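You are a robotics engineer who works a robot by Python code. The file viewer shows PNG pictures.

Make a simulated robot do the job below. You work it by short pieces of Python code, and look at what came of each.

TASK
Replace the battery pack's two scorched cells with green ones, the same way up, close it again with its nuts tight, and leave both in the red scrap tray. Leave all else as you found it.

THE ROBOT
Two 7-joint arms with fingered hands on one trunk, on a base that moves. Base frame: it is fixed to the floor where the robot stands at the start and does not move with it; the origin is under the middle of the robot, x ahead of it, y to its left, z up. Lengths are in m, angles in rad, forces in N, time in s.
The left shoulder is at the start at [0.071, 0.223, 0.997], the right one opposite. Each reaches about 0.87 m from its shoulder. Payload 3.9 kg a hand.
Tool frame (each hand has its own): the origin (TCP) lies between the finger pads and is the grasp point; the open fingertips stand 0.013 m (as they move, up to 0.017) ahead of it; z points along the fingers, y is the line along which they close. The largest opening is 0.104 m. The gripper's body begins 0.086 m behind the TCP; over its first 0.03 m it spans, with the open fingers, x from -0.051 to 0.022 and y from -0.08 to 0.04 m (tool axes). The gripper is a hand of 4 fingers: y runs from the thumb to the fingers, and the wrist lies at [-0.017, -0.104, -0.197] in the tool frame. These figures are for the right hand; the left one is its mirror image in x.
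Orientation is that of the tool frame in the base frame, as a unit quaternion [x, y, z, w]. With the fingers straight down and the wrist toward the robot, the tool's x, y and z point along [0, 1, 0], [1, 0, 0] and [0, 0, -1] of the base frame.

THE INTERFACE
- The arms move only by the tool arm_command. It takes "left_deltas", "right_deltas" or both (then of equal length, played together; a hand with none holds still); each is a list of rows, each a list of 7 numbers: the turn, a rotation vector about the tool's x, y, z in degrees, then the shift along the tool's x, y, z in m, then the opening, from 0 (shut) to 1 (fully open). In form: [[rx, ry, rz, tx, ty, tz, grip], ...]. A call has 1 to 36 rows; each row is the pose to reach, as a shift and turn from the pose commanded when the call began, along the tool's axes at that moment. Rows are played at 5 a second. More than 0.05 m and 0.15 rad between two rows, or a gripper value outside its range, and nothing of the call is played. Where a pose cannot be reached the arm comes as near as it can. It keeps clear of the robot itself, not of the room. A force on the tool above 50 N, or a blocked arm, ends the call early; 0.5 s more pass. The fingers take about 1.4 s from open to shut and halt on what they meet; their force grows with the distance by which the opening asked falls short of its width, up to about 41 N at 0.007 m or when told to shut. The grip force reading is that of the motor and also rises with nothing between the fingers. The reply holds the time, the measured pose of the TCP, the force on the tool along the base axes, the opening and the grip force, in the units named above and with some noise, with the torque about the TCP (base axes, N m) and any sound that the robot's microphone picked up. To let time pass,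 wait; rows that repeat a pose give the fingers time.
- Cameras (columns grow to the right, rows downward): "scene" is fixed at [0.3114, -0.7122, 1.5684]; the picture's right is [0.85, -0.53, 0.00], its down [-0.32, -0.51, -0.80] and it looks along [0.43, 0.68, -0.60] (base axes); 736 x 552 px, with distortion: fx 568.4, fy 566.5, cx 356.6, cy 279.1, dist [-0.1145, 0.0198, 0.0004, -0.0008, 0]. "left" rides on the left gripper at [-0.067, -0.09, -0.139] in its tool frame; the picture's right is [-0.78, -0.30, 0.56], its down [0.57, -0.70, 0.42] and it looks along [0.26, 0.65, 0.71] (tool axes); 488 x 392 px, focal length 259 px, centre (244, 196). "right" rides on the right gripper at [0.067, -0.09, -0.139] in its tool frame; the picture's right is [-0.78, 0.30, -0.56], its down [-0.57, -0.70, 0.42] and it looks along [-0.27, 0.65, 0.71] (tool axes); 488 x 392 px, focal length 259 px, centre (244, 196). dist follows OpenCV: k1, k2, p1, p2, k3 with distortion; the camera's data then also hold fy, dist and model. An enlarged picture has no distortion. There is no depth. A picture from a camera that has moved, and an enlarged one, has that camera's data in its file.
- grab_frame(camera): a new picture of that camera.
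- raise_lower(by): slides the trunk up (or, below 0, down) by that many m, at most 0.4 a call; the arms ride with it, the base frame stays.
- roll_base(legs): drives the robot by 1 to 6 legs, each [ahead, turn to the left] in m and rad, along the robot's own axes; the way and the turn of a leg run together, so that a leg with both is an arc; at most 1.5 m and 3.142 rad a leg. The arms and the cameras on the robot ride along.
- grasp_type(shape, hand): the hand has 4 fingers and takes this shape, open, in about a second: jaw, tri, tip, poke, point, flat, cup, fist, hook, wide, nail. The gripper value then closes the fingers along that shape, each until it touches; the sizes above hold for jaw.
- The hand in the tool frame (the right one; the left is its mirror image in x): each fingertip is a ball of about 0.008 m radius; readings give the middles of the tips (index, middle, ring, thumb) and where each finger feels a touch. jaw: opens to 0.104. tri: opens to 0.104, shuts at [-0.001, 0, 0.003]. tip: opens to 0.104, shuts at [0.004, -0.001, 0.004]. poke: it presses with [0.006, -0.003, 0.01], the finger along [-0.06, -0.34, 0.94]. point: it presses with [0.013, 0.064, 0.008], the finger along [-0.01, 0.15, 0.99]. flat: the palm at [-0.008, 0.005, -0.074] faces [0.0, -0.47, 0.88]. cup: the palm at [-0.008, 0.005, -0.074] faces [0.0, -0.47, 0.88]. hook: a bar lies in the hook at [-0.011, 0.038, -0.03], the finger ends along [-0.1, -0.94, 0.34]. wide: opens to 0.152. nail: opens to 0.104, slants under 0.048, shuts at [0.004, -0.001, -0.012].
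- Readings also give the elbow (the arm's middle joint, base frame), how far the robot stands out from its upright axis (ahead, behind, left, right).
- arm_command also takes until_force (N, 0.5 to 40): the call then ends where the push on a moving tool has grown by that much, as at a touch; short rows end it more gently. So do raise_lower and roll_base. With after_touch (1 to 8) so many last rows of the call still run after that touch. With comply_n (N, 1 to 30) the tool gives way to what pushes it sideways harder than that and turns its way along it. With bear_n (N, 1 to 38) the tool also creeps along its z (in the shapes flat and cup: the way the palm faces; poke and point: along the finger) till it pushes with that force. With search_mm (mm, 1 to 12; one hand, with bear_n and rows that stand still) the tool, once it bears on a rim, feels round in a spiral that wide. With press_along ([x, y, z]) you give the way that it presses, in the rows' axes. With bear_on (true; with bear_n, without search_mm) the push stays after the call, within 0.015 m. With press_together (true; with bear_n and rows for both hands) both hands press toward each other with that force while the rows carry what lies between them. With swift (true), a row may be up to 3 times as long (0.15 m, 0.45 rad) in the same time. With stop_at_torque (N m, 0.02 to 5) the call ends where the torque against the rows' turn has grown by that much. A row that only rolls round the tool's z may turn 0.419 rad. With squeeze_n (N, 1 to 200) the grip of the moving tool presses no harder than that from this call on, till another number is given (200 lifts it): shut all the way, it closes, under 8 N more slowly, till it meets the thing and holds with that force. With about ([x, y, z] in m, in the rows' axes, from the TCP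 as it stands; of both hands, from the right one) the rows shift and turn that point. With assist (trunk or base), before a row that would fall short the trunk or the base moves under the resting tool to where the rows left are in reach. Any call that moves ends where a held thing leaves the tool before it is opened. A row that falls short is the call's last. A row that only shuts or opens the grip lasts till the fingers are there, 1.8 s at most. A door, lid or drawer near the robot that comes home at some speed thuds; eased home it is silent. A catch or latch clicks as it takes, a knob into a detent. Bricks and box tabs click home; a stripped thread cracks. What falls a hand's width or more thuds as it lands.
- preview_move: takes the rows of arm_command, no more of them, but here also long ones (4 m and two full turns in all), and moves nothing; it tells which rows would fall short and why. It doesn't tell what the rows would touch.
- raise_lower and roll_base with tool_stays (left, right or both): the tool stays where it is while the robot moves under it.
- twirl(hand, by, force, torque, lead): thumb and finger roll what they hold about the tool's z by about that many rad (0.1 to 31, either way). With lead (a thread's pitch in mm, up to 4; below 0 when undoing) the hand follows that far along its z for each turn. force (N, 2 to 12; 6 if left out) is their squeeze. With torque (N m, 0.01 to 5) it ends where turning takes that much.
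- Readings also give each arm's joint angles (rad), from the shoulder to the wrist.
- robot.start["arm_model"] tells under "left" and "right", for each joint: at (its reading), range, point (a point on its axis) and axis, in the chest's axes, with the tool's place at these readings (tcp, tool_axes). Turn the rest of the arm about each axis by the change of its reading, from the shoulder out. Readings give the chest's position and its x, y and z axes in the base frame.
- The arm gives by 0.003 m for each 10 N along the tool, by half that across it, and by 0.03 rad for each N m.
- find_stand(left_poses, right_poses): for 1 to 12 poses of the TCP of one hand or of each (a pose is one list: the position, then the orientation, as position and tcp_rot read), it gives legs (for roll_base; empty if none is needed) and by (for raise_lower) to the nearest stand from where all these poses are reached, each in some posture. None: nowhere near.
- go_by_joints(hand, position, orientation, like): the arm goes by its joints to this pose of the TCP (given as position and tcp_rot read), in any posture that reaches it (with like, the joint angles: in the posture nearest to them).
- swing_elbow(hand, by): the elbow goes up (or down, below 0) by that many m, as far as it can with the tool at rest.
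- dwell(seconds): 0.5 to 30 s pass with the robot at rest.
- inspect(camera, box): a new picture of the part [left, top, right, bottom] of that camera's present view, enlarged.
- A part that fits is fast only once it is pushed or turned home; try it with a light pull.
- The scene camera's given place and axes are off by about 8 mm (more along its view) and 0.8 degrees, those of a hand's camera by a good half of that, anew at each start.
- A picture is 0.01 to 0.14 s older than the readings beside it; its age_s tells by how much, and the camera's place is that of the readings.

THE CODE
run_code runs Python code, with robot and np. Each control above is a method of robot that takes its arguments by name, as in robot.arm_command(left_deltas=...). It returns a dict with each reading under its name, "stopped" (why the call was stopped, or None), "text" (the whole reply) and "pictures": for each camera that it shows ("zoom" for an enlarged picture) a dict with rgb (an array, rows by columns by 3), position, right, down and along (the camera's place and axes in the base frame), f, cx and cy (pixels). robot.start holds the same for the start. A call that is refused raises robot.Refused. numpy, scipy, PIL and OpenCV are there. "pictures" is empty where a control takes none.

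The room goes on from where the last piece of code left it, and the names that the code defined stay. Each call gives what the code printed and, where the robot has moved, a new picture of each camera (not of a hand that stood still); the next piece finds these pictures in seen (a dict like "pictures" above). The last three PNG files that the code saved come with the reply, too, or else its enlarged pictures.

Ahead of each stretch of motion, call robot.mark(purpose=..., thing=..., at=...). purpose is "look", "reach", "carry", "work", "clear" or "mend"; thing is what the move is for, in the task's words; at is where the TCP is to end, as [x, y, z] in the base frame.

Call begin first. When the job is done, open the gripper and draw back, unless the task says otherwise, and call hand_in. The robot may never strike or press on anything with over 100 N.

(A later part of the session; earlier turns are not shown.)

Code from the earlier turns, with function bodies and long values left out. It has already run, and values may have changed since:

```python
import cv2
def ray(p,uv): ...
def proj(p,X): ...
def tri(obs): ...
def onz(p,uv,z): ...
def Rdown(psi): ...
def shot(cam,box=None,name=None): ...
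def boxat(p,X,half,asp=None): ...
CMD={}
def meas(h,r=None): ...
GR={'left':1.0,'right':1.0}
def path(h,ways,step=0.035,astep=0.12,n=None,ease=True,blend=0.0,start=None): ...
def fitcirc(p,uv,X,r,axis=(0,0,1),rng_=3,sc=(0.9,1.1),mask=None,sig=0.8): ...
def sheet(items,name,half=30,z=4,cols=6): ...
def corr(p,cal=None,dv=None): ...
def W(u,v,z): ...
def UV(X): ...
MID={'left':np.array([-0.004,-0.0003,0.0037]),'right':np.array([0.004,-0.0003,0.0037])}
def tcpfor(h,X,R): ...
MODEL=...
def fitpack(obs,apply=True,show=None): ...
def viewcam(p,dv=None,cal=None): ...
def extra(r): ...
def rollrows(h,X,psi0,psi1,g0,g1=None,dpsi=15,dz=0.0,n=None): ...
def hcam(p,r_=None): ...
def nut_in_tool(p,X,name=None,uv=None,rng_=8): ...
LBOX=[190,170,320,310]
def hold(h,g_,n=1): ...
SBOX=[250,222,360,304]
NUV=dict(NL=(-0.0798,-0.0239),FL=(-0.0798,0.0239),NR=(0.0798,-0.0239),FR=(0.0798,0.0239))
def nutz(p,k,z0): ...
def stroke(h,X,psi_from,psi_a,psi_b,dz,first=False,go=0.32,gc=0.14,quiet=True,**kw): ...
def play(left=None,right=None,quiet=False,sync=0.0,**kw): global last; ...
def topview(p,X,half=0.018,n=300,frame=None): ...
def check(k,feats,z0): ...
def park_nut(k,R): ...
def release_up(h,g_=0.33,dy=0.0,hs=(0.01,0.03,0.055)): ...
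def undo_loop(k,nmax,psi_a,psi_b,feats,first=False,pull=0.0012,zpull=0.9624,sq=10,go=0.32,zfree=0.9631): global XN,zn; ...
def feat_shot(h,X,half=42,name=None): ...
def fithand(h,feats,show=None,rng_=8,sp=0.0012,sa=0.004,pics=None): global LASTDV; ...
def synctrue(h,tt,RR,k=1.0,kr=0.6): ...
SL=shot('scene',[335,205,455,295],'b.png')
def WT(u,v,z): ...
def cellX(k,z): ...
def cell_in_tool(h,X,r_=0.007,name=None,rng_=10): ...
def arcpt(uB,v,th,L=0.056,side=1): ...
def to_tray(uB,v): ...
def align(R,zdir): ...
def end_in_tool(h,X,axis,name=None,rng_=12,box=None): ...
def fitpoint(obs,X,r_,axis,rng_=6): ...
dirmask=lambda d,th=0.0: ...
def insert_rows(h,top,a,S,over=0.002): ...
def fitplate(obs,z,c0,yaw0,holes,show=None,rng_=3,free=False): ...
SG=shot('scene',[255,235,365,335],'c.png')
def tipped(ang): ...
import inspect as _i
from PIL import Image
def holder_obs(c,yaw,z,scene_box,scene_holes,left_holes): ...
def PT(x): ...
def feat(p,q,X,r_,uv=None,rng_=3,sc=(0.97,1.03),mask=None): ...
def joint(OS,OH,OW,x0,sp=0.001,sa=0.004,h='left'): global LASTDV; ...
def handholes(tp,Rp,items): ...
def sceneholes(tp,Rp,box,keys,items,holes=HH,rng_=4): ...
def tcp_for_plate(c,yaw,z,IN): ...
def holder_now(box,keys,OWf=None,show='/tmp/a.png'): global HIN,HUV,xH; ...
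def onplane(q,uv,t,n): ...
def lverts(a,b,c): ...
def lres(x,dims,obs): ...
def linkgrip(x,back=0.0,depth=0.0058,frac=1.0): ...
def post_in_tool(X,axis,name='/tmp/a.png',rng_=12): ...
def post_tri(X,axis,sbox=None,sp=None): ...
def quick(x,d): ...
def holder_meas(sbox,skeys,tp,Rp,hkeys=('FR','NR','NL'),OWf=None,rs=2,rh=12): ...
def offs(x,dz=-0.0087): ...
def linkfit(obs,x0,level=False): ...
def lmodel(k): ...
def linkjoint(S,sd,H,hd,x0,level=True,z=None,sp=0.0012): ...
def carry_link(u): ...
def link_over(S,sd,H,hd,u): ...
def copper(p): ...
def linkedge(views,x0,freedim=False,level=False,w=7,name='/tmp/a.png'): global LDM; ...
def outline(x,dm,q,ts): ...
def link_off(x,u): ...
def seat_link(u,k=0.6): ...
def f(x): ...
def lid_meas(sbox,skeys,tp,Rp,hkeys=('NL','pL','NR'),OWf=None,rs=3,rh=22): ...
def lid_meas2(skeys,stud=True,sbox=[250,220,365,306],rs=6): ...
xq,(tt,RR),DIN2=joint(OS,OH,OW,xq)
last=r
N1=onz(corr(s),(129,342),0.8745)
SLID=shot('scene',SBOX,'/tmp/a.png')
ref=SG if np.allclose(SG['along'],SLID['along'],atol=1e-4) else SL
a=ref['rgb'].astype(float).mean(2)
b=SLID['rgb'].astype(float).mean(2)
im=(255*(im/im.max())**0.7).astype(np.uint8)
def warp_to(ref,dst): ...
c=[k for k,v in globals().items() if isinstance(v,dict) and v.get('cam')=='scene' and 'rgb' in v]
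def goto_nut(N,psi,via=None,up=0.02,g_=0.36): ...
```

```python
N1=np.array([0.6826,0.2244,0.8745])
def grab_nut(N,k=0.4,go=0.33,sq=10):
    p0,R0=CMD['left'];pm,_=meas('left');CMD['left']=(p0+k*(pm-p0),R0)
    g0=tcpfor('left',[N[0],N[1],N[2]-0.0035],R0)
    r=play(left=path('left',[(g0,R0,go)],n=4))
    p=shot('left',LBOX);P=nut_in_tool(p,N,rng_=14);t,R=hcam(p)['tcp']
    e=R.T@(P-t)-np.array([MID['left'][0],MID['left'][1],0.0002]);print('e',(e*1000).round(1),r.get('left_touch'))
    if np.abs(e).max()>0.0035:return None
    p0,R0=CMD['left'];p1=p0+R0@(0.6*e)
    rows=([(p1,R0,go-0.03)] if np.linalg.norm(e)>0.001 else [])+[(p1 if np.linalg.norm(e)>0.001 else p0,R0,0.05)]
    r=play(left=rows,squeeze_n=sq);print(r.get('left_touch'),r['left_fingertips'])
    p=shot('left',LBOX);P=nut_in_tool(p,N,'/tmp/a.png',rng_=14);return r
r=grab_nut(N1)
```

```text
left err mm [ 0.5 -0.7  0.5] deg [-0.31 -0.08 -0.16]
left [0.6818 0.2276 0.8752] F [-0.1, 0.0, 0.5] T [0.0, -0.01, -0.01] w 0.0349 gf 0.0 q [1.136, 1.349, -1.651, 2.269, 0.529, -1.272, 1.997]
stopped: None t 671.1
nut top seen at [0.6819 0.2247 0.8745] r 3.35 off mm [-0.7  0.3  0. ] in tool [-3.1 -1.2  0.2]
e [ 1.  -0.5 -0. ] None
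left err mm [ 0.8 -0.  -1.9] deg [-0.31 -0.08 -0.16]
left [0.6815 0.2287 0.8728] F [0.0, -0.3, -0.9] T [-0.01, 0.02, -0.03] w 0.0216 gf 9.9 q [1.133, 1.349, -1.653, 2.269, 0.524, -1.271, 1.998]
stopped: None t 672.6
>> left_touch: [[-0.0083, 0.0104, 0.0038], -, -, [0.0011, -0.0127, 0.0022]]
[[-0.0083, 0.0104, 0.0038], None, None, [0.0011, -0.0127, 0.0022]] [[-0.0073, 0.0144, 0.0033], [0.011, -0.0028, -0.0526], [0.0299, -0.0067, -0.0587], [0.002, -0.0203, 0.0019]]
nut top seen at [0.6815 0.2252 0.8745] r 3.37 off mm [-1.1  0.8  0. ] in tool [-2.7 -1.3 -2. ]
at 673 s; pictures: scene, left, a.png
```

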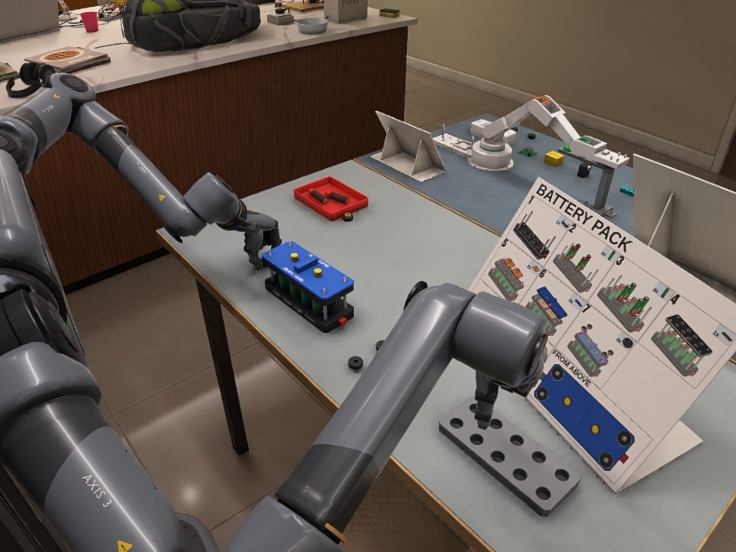

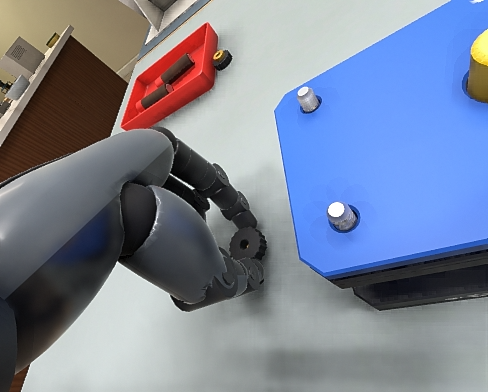

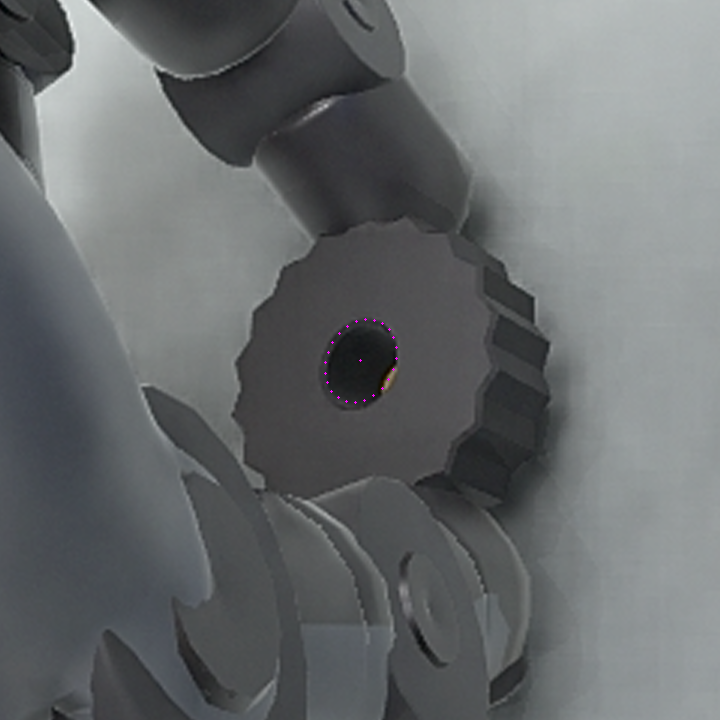

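```python
NIN=np.array([-0.0027,-0.0013,-0.0018])
def carry_nut(k,psi,via,h='left'):
    R=Rdown(psi);pT=W(*NUV[k],0.9705)-R@NIN
    robot.mark(purpose='carry',thing='nut',at=[float(v) for v in pT-[0,0,0.0075]])
    p0,R0=CMD[h]
    rows=[(p0+[0,0,0.006],R0,GR[h])]
    rows+=path(h,via+[(pT+[0,0,0.004],R,None)],step=0.03,blend=0.7,start=rows[-1][:2])+[(pT,R,GR[h])]
    print(np.array([x[0] for x in rows]))
    r=play(**{h:rows})
    if r['stopped']:CMD[h]=meas(h)
    print(r.get(h+'_touch'));return r
p0=CMD['left'][0]
r=carry_nut('FL',28,[(p0+[0.004,0,0.06],None,None),(np.array([0.696,0.2,0.982]),None,None),(np.array([0.705,0.165,0.982]),None,None)])
s=shot('scene',[265,215,325,260],'/tmp/b.png');p=shot('left',LBOX,'/tmp/a.png')
```

```text
[[0.6807 0.2287 0.8807]
 [0.6819 0.2287 0.8967]
 [0.6841 0.2279 0.923 ]
 [0.6879 0.2206 0.9473]
 [0.6931 0.207  0.969 ]
 [0.6991 0.1876 0.9807]
 [0.7055 0.1636 0.9789]
 [0.7083 0.1542 0.9727]
 [0.7083 0.1542 0.9687]]
left err mm [ 0.7  0.9 -0.9] deg [-0.31 -0.08 -0.16]
left [0.709  0.1551 0.9678] F [0.1, 0.0, -0.5] T [0.0, -0.03, 0.0] w 0.0215 gf 10.6 q [1.346, 1.204, -1.508, 2.26, 0.834, -1.482, 1.953]
stopped: None t 674.9
>> left_touch: [[-0.008, 0.0103, 0.0038], -, -, [-0.0015, -0.014, 0.003]]
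[[-0.008, 0.0103, 0.0038], None, None, [-0.0015, -0.014, 0.003]]
at 675 s; pictures: scene, left, b.png, a.png
```

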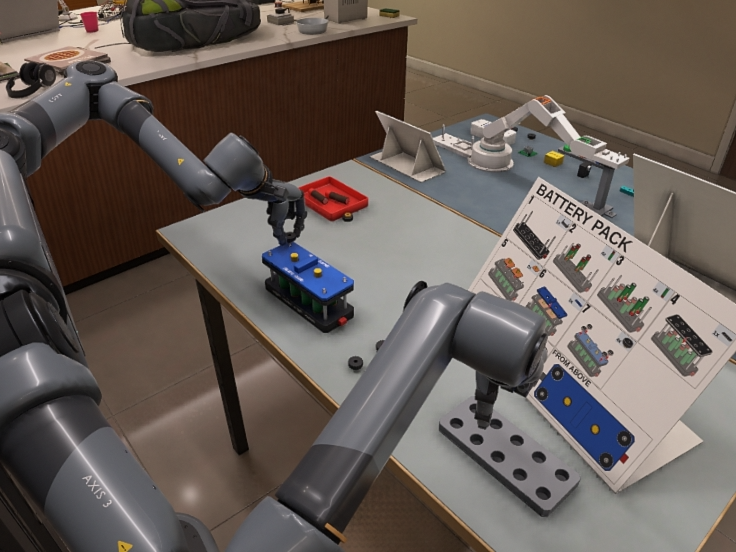

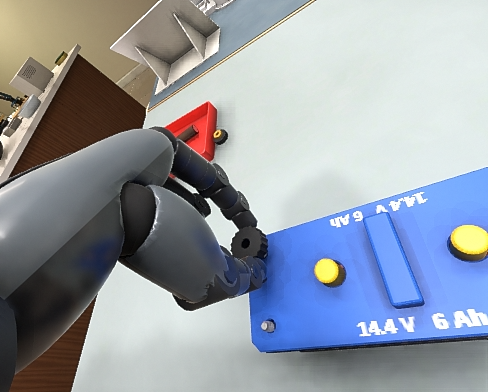

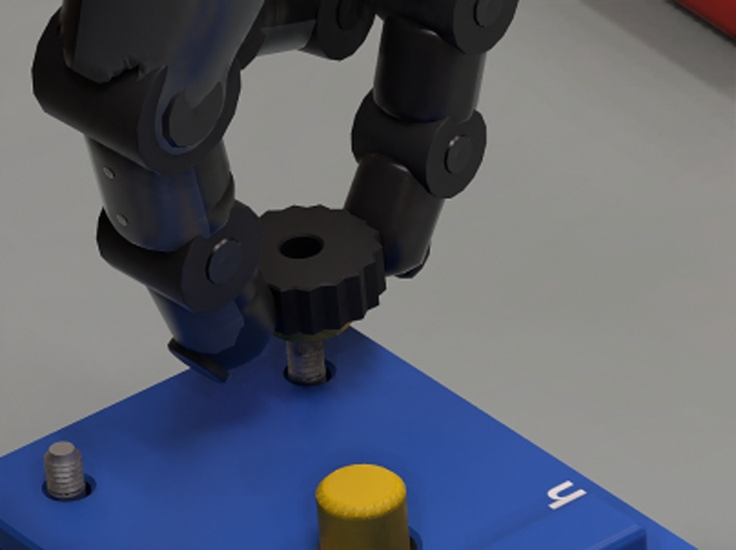

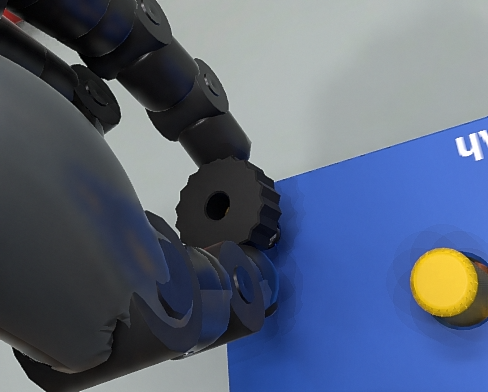

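```python
qS=corr(SLID)
for k in('pL','pR'):
    m=MODEL[k];X=W(*m[:3]);c,rr,Q=fitcirc(qS,proj(qS,X),X,m[3],rng_=6,sc=(0.97,1.03));uv=np.array(UV(onz(qS,c,m[2])))[:2];print(k,((uv-m[:2])*1000).round(2));MODEL[k]=(uv[0],uv[1],m[2],m[3])
def nut_over(k,feats,h='left',sc=True):
    global NIN,tt,RR
    tt,RR=fithand(h,feats,rng_=25,show='/tmp/c.png')
    X=tt+RR@NIN;p=shot(h,boxat(hcam(shot(h)),X,60));q=viewcam(p,LASTDV)
    c,rr,Q=fitcirc(q,proj(q,X),X,0.0032,rng_=10,sc=(0.97,1.08));items=[(p,c,Q)]
    if sc:
        s=shot('scene',boxat(corr(shot('scene')),X,32));qs=corr(s)
        c2,rr2,Q2=fitcirc(qs,proj(qs,X),X,0.0032,rng_=10,sc=(0.97,1.08));items.append((s,c2,Q2))
        P,e=tri([(q,c),(qs,c2)])
    else: P,e=onz(q,c,X[2]),[0]
    sheet(items,'/tmp/a.png',half=110,z=2,cols=2)
    NIN=RR.T@(P-tt);print('nut top',P,'gap',np.round(e,4),'off stud u,v',((np.array(UV(P))[:2]-NUV[k])*1000).round(1),'in tool',(NIN*1000).round(1));return P
P=nut_over('FL',['sNL','pL','pR'])
```

```text
pL [-0.48  0.18]
pR [-0.08  0.45]
true tcp [0.7088 0.1548 0.9675] - cmd mm [ 0.5  0.6 -1.2] deg [-0.36  0.03 -0.06] - reading [-0.2 -0.3 -0.3] res mm [ 0.02  0.06 -0.02 -0.08  0.    0.01]
nut top [0.7093 0.1515 0.9682] gap [0.0001 0.0001] off stud u,v [-0.1  1. ] in tool [-3.2 -1.1 -0.7]
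at 675 s; pictures: c.png, a.png
```

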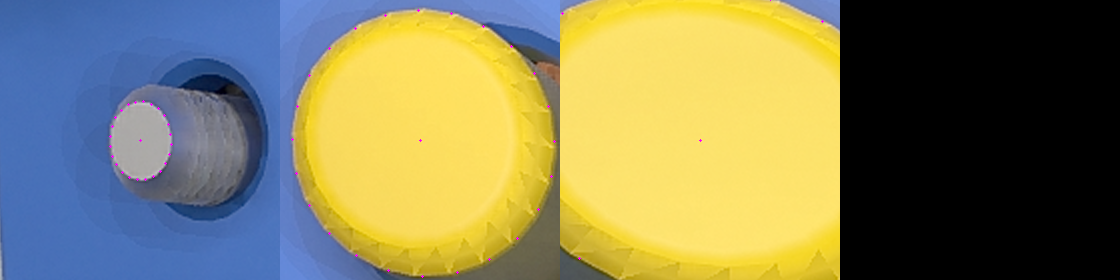

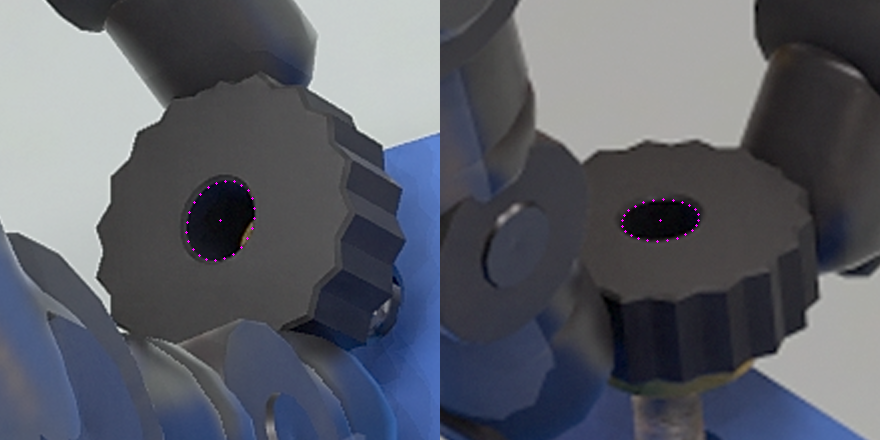

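```python
def nut_down(k,h='left',kk=0.7,zend=0.9615):
    R=CMD[h][1];R=Rdown(np.degrees(np.arctan2(R[1,1],R[0,1])));synctrue(h,tt,RR,kk,0.0)
    z0=(tt+RR@NIN)[2];zs=np.r_[z0-0.0005,np.arange(z0-0.002,zend,-0.0015),zend]
    rows=[(W(*NUV[k],z)-R@NIN,R,GR[h]) for z in zs]
    r=play(**{h:rows},until_force=2.5);print(r.get(h+'_touch'));return r
r=nut_down('FL')
P=nut_over('FL',['sNL','pL','pR'])
s=shot('scene',[265,215,325,260],'/tmp/b.png')
```

```text
left err mm [ 1.2  0.4 -0.3] deg [-0.31 -0.08 -0.16]
left [0.709  0.1549 0.9605] F [-1.8, 1.3, -0.7] T [0.03, 0.03, 0.03] w 0.0209 gf 10.0 q [1.335, 1.196, -1.515, 2.255, 0.82, -1.48, 1.958]
stopped: None t 676.5
>> left_touch: [[-0.008, 0.0098, 0.0037], -, -, [-0.0015, -0.0137, 0.0028]]
[[-0.008, 0.0098, 0.0037], None, None, [-0.0015, -0.0137, 0.0028]]
true tcp [0.7082 0.154  0.9619] - cmd mm [ 0.4 -0.5  1.1] deg [-0.34  0.   -0.01] - reading [-0.8 -0.9  1.4] res mm [ 0.02  0.1  -0.03 -0.14  0.01  0.02]
nut top [0.7086 0.1514 0.9627] gap [0.0001 0.0001] off stud u,v [-0.2  0.3] in tool [-2.4 -0.8 -0.8]
at 677 s; pictures: scene, left, c.png, a.png, b.png
```

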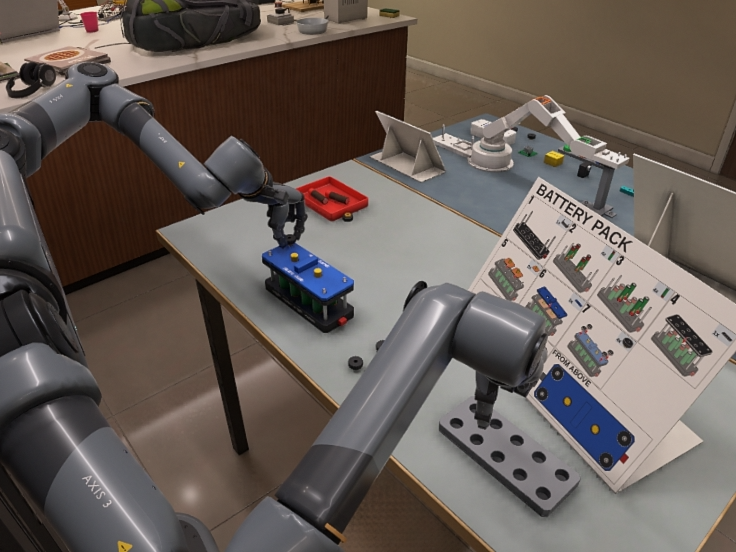

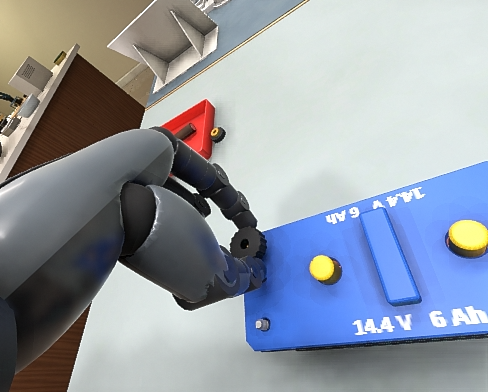

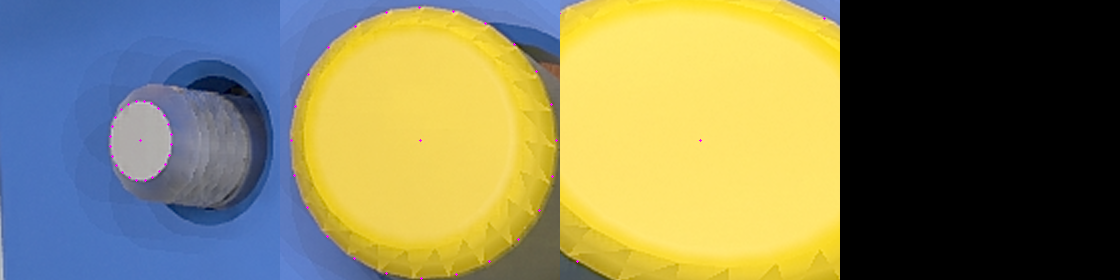

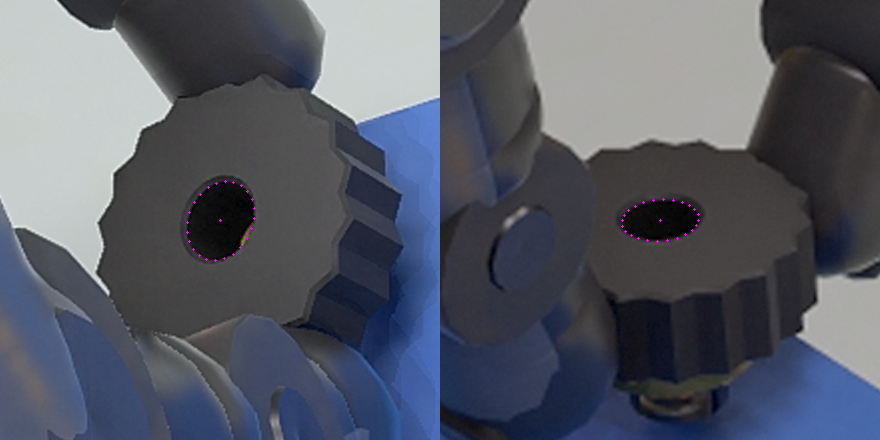

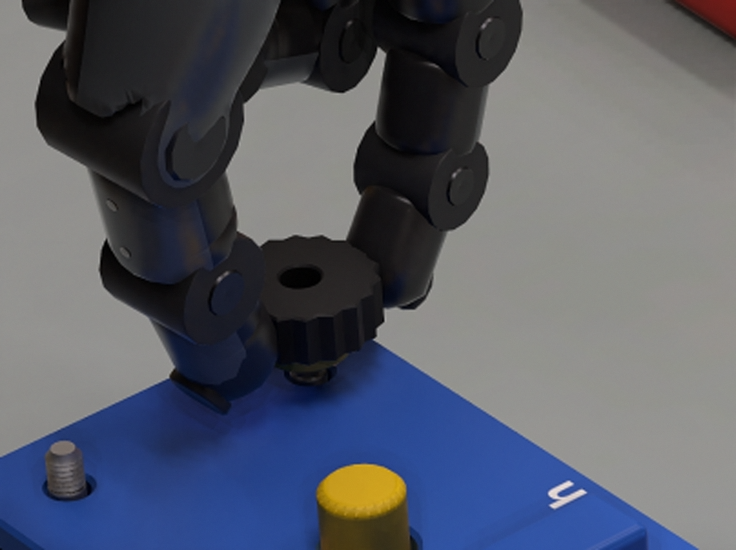

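```python
def turnrows(h,X,piv,psi0,psi1,g_,dz,dpsi=15):
    n=max(1,int(np.ceil(abs(psi1-psi0)/dpsi))+1);v=np.ones(n)
    if n>=4:v[0]=0.55;v[-1]=0.45
    s=np.cumsum(v)/v.sum()
    return [(np.array(X)+[0,0,dz(x) if callable(dz) else dz*x]-Rdown(psi0+(psi1-psi0)*x)@piv,Rdown(psi0+(psi1-psi0)*x),g_) for x in s]
def first_turn(k,psi0,psi1,h='left',push=0.0009):
    piv=np.r_[(NIN[:2]+MID[h][:2])/2,NIN[2]];p0,R0=CMD[h];X=p0+R0@piv;X0=W(*NUV[k],X[2])
    print('pivot off stud',((X-X0)*1000).round(1))
    robot.mark(purpose='work',thing='nut',at=[float(v) for v in X0-Rdown(psi1)@piv])
    lead=abs(psi1-psi0)/360*0.001
    rows=turnrows(h,X0,piv,psi0,psi1,GR[h],lambda x:-lead*x-push*min(1,x*4),dpsi=14)
    r=play(**{h:rows},about=[float(x) for x in piv],stop_at_torque=0.2);return r
r=first_turn('FL',28,-150)
X=check('FL',['sNL','sNR','sFR','pR'],0.9622);print(X)
```

```text
pivot off stud [0.3 0.1 0. ]
left err mm [ 0.6 -0.3  1.5] deg [-0.57 -0.07  0.1 ]
left [0.7099 0.1477 0.9609] F [-1.4, 2.5, 0.1] T [0.04, 0.07, 0.01] w 0.021 gf 10.1 q [1.37, 0.89, -1.285, 1.384, 2.217, -1.679, -1.845]
stopped: None t 679.8
>> left_touch: [[-0.0074, 0.011, 0.0033], -, -, [-0.0011, -0.0123, 0.0026]]
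pack [ 0.6997  0.0684 10.2049] moved mm [ 0.3 -0. ] deg -0.25 res [ 0.  -0.   0.1  0.  -0.1  0.  -0.  -0. ]
   hand cam: hole px [216.5 203.1] in tool [-3.3 -0.5 -1.2]
[-0.0807  0.0225  0.9615]
at 680 s; pictures: scene, left, c.png
```

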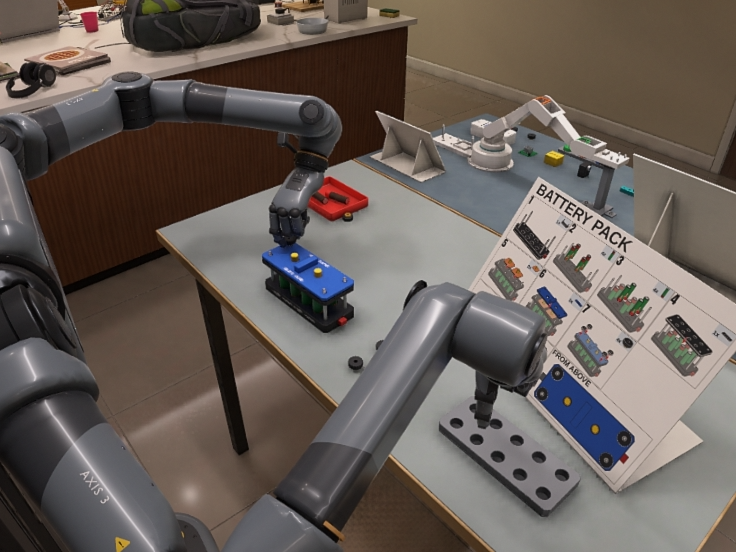

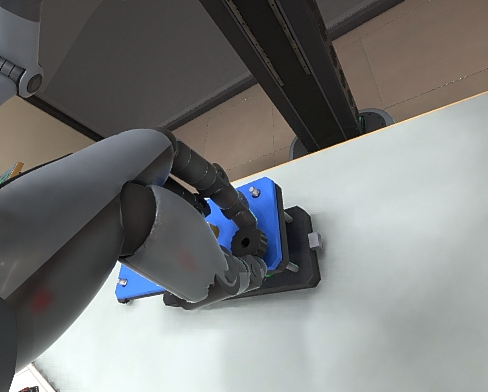

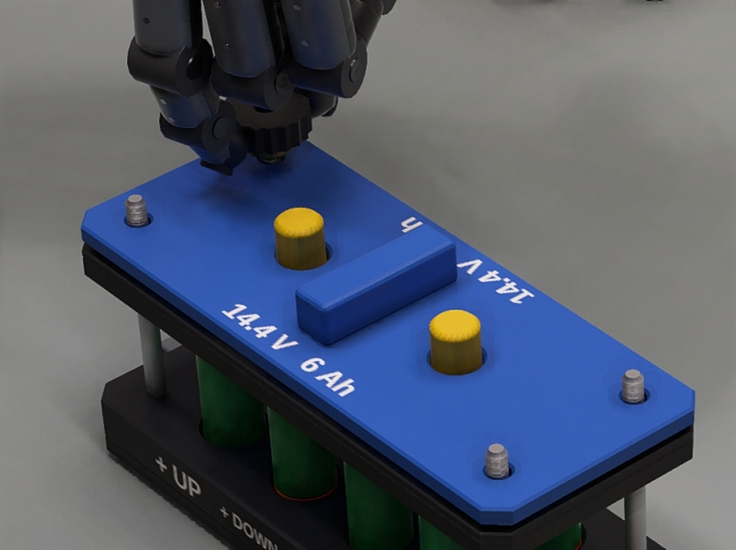

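```python
def XNk(k,zn): return W(*NUV[k],zn-0.0038)
def back(k,zn,psi_from,psi_to,go=0.32,h='left'):
    X=XNk(k,zn);rows=hold(h,go)+rollrows(h,X,psi_from,psi_to,go,dpsi=19)
    return play(**{h:rows},about=[float(x) for x in MID[h]],quiet=True)
def nutcheck(k,feats,z0):
    s=shot('scene',SBOX);fitpack([(s,{f:None for f in feats})])
    X=W(*NUV[k],z0);s=shot('scene',boxat(corr(shot('scene')),X,45),'/tmp/c.png');q=corr(s)
    c,rr,Q=fitcirc(q,proj(q,X),X,0.0032,rng_=6,sc=(0.97,1.05));o,d=ray(q,c);B=W(*NUV[k],0)
    t=-((o-B)[:2]@d[:2])/(d[:2]@d[:2]);P=o+t*d;sheet([(s,c,Q)],'/tmp/b.png',half=90,z=3,cols=1)
    print('   nut top z %.4f'%P[2],'side off mm %.2f'%(np.linalg.norm((P-B)[:2])*1000),'r %.2f'%(rr*1000));return P[2]
r=back('FL',0.9622,-150,28);print(r['time_s'],r['left_ft_force'],r['stopped'])
zn=nutcheck('FL',['sNL','sNR','sFR','pR'],0.9622)
```

```text
Traceback (most recent call last):
  File "code183", line 12, in <module>
    r=back('FL',0.9622,-150,28);print(r['time_s'],r['left_ft_force'],r['stopped'])
  File "code183", line 5, in back
    return play(**{h:rows},about=[float(x) for x in MID[h]],quiet=True)
  File "code45", line 9, in play
    r=robot.arm_command(**a,**kw);last=r
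Refused: row 2 steps farther than a row can; nothing moved
at 680 s; pictures: scene
```

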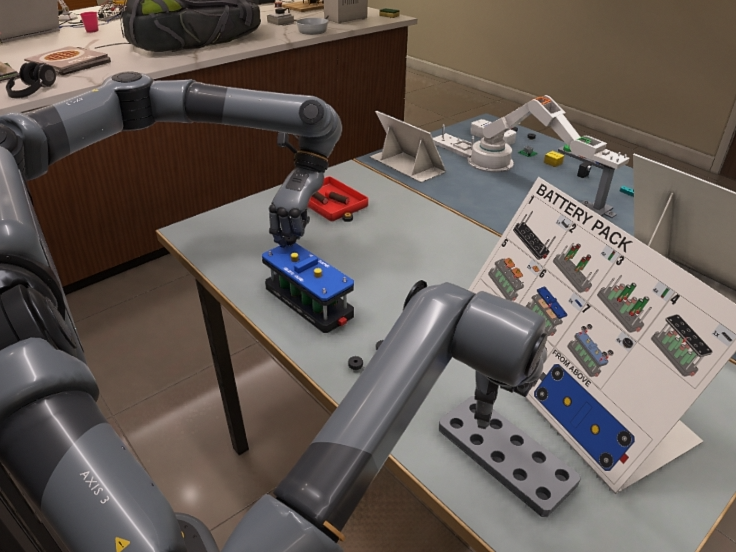

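```python
def roll_to(h,start,X1,psi1,g_,dpsi):
    p0,R0=start;psi0=np.degrees(np.arctan2(R0[1,1],R0[0,1]));X0=p0+R0@MID[h]
    if psi0-psi1>200:psi0-=360
    if psi1-psi0>200:psi0+=360
    n=max(1,int(np.ceil(abs(psi1-psi0)/dpsi))+1);v=np.ones(n)
    if n>=4:v[0]=0.55;v[-1]=0.45
    s=np.cumsum(v)/v.sum()
    return [(tcpfor(h,X0+(X1-X0)*x,Rdown(psi0+(psi1-psi0)*x)),Rdown(psi0+(psi1-psi0)*x),g_) for x in s]
def back(k,zn,psi_to,go=0.32,h='left'):
    rows=hold(h,go)+roll_to(h,CMD[h],XNk(k,zn),psi_to,go,19)
    return play(**{h:rows},about=[float(x) for x in MID[h]],quiet=True)
r=back('FL',0.9622,28);print(r['time_s'],r['left_ft_force'],r['stopped'])
zn=nutcheck('FL',['sNL','sNR','sFR','pR'],0.9622)
```

```text
683.5 [0.4, 0.7, 0.0] None
pack [ 0.6997  0.0684 10.2056] moved mm [-0. -0.] deg 0.00 res [ 0.  -0.   0.1  0.  -0.   0.  -0.  -0. ]
   nut top z 0.9625 side off mm 0.12 r 3.26
at 683 s; pictures: scene, left, c.png, b.png
```

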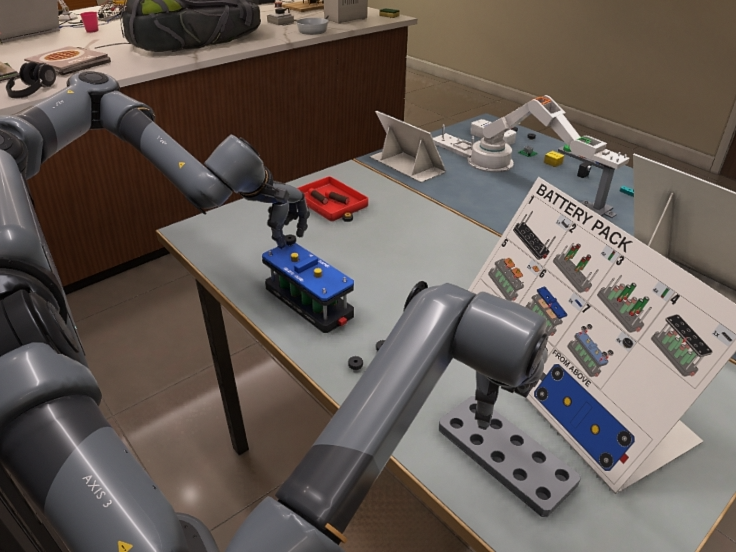

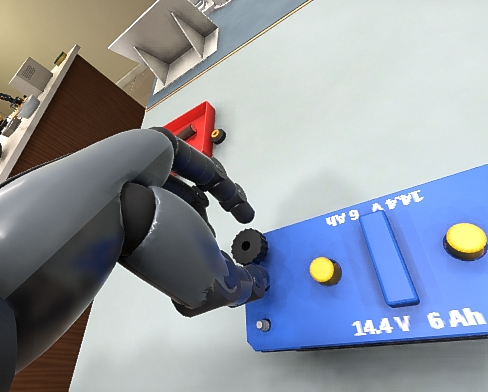

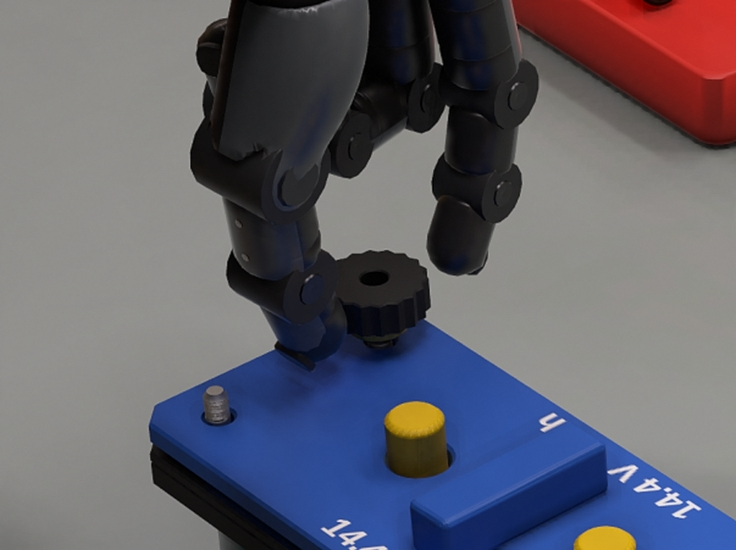

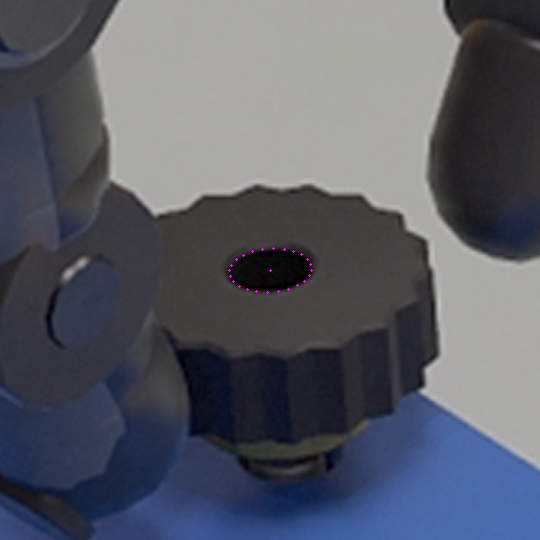

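```python
def cycle(k,zn,psi_a,psi_b,push=0.0,go=0.32,sq=10,h='left',ret=True,**kw):
    lead=abs(psi_b-psi_a)/360*0.001
    p0,R0=CMD[h];rows=[(p0,R0,0.05)]
    rows+=roll_to(h,(p0,R0),XNk(k,zn-lead-push),psi_b,0.05,15)
    if ret:
        rows+=[(rows[-1][0],rows[-1][1],go)]
        rows+=roll_to(h,rows[-1][:2],XNk(k,zn-lead),psi_a,go,20)
    r=play(**{h:rows},about=[float(x) for x in MID[h]],quiet=True,squeeze_n=sq,**kw)
    print('t',r['time_s'],'F',r[h+'_ft_force'],'T',r[h+'_wrist_torque'],'w',r[h+'_gripper_width'],r['stopped'],'err',((meas(h)[0]-rows[-1][0])*1000).round(1));return r
FL_=['sNL','sNR','sFR','pR']
r=cycle('FL',zn,28,-150,push=0.0007)
z1=nutcheck('FL',FL_,zn-0.0005);print('sank %.2f'%((zn-z1)*1000));zn=z1
```

```text
t 690.7 F [-1.3, -1.1, 0.9] T [-0.03, 0.02, 0.0] w 0.0327 None err [-0.4  0.7  2.2]
pack [0.7002 0.0686 9.773 ] moved mm [0.5 0.3] deg -0.43 res [ 0.  -0.   0.1 -0.  -0.1  0.1 -0.   0. ]
   nut top z 0.9621 side off mm 0.11 r 3.26
sank 0.41
at 691 s; pictures: scene, c.png, b.png
```

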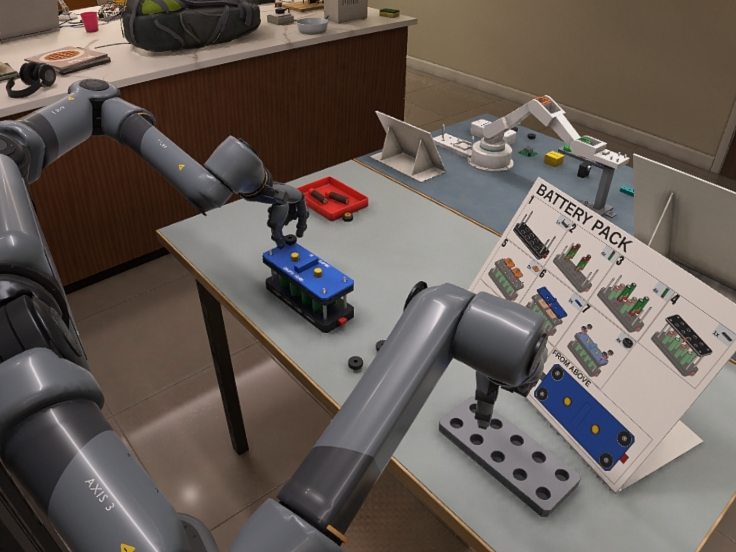

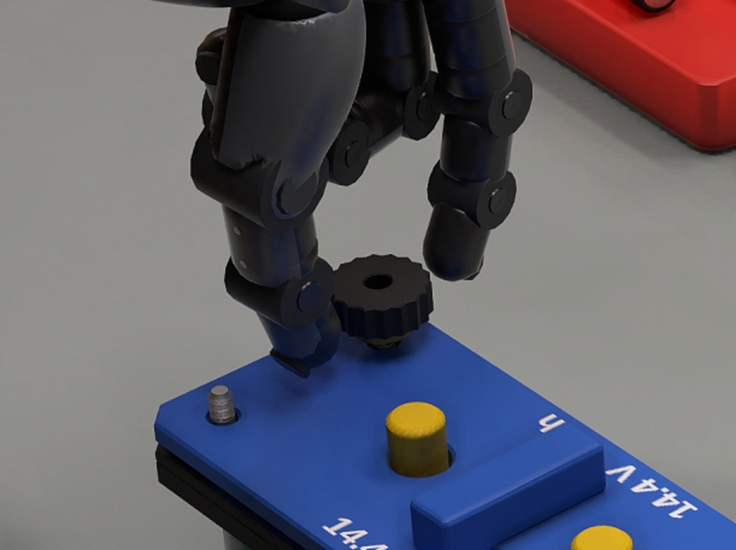

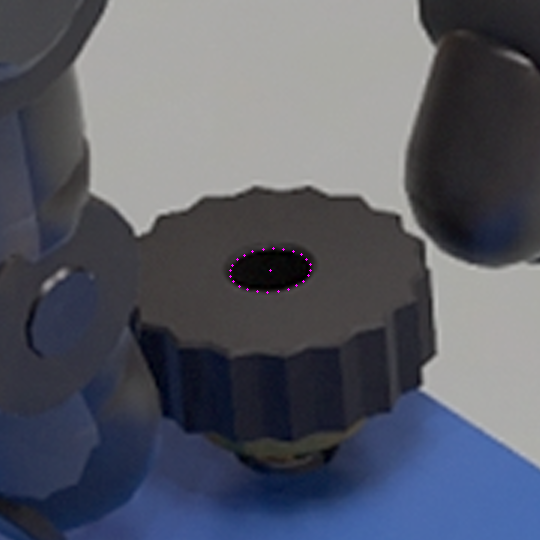

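```python
XFIX={'FL':np.array([0.7088,0.1512])}
def XNk(k,zn): return np.r_[XFIX[k],zn-0.0040]
def run_down(k,feats,psi_a,psi_b,zstop,go=0.32,nmax=9):
    global zn
    lead=abs(psi_b-psi_a)/360*0.001
    for i in range(nmax):
        if zn-lead<zstop:break
        r=cycle(k,zn,psi_a,psi_b,go=go)
        z1=nutcheck(k,feats,zn-lead);d=zn-z1;print('   sank %.2f'%(d*1000));zn=z1
        if r['stopped'] or d<0.4*lead or d>2*lead:break
run_down('FL',FL_,28,-150,0.9590,nmax=3)
```

```text
t 697.6 F [1.3, 1.0, -0.2] T [0.0, 0.02, -0.02] w 0.0336 None err [-0.1  0.6  1.3]
pack [0.7004 0.0687 9.5981] moved mm [0.2 0. ] deg -0.17 res [-0.  -0.   0.1 -0.  -0.   0.  -0.   0. ]
   nut top z 0.9615 side off mm 0.14 r 3.26
   sank 0.55
t 704.8 F [0.1, 0.1, 0.4] T [-0.02, 0.02, -0.05] w 0.0336 None err [2.3 0.2 1.6]
pack [0.7002 0.0687 9.7735] moved mm [-0.3  0. ] deg 0.18 res [-0.  -0.   0.1 -0.  -0.   0.  -0.   0. ]
   nut top z 0.9610 side off mm 0.12 r 3.29
   sank 0.50
t 711.8 F [-0.3, -0.8, 0.8] T [0.01, -0.01, -0.01] w 0.032 None err [-0.8  0.7  1.8]
pack [0.7002 0.0687 9.7705] moved mm [ 0. -0.] deg -0.00 res [-0.  -0.   0.1 -0.  -0.   0.  -0.   0. ]
   nut top z 0.9605 side off mm 0.04 r 3.24
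   sank 0.48
at 712 s; pictures: scene, c.png, b.png
```

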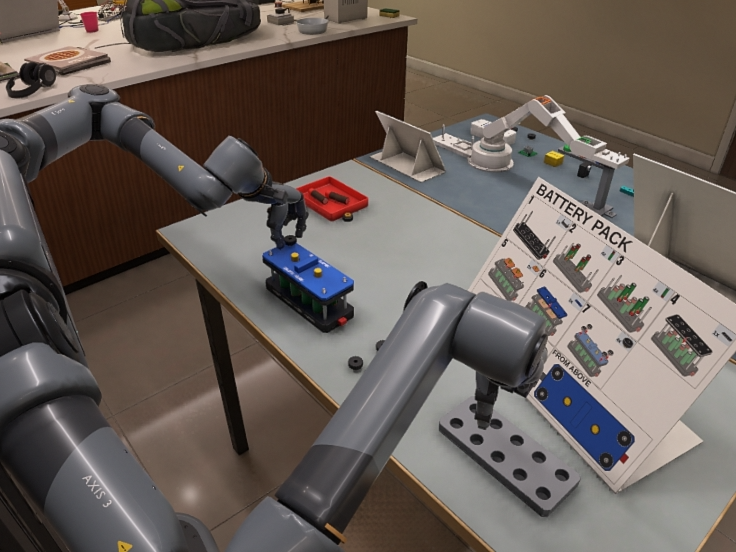

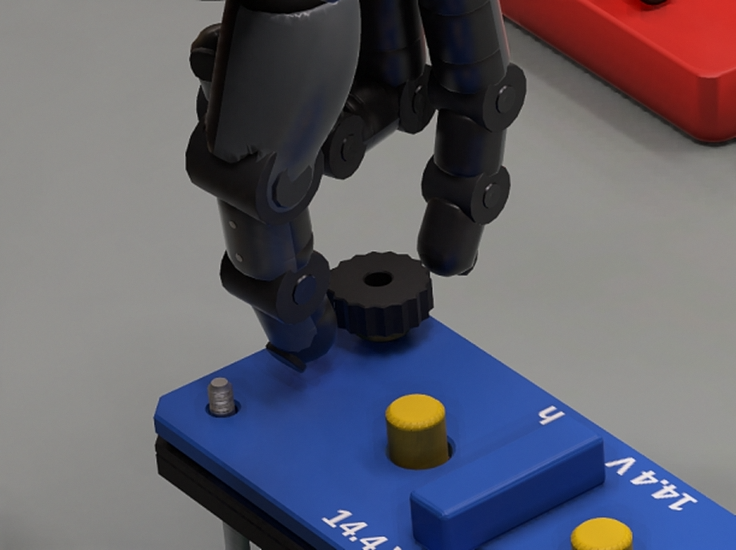

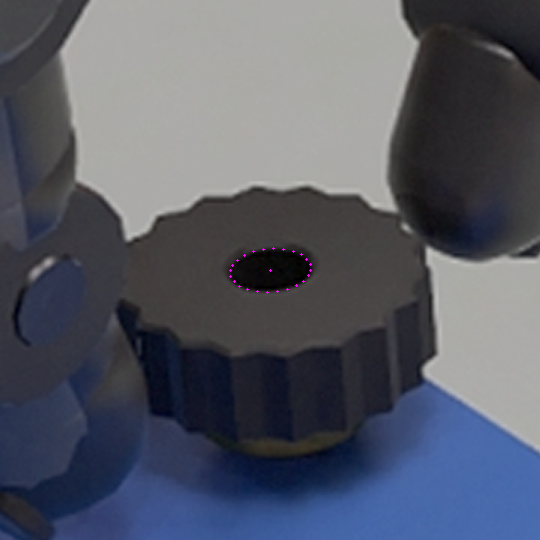

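```python
run_down('FL',FL_,28,-150,0.9590,nmax=2)
r=cycle('FL',zn,28,-150,ret=False,stop_at_torque=0.15);ZN={'FL':zn-0.0005}
s=shot('scene',SBOX,'/tmp/a.png')
for k in ['RHL','RHR','RHL2','HO_','gL','gR','gL2','RH1']:
    v=globals().get(k);print(k,v if not isinstance(v,dict) else 'dict')
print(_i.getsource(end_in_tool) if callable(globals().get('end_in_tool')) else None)
print(last['left_joint angles'],last['right_joint angles'],CMD['right'])
```

```text
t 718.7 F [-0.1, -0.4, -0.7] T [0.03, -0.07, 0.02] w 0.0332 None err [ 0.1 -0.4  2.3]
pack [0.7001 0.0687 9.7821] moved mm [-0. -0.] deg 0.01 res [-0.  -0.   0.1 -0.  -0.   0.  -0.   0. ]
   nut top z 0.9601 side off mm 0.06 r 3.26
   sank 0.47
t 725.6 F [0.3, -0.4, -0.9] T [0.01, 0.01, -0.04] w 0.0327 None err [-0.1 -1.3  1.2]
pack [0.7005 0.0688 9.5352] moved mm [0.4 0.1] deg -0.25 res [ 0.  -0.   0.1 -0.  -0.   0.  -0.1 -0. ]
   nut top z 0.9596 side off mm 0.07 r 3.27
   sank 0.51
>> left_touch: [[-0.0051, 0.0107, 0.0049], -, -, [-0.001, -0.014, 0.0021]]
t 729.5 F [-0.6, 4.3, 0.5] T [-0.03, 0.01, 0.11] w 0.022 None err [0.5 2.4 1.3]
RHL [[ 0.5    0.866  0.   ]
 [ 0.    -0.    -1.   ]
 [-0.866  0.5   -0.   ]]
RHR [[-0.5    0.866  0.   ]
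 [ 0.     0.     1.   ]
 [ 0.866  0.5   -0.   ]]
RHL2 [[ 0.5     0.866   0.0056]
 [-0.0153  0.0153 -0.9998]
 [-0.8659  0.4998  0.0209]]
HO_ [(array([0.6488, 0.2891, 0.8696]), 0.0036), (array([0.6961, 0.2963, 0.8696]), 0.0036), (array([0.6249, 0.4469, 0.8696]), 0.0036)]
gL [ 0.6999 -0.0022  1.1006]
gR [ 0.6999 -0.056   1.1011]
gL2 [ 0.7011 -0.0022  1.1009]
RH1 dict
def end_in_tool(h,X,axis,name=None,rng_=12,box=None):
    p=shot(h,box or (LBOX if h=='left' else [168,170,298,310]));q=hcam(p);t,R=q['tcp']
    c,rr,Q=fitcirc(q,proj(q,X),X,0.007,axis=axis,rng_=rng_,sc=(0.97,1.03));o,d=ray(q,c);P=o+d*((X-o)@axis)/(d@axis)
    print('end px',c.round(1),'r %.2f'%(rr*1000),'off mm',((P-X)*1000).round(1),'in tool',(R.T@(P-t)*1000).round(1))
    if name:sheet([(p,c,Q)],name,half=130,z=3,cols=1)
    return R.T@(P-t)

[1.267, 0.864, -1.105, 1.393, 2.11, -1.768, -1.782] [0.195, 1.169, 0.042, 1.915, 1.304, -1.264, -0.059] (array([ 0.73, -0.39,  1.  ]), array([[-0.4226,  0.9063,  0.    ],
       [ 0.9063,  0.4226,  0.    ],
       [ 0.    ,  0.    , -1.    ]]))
at 730 s; pictures: scene, left, c.png, b.png, a.png
```

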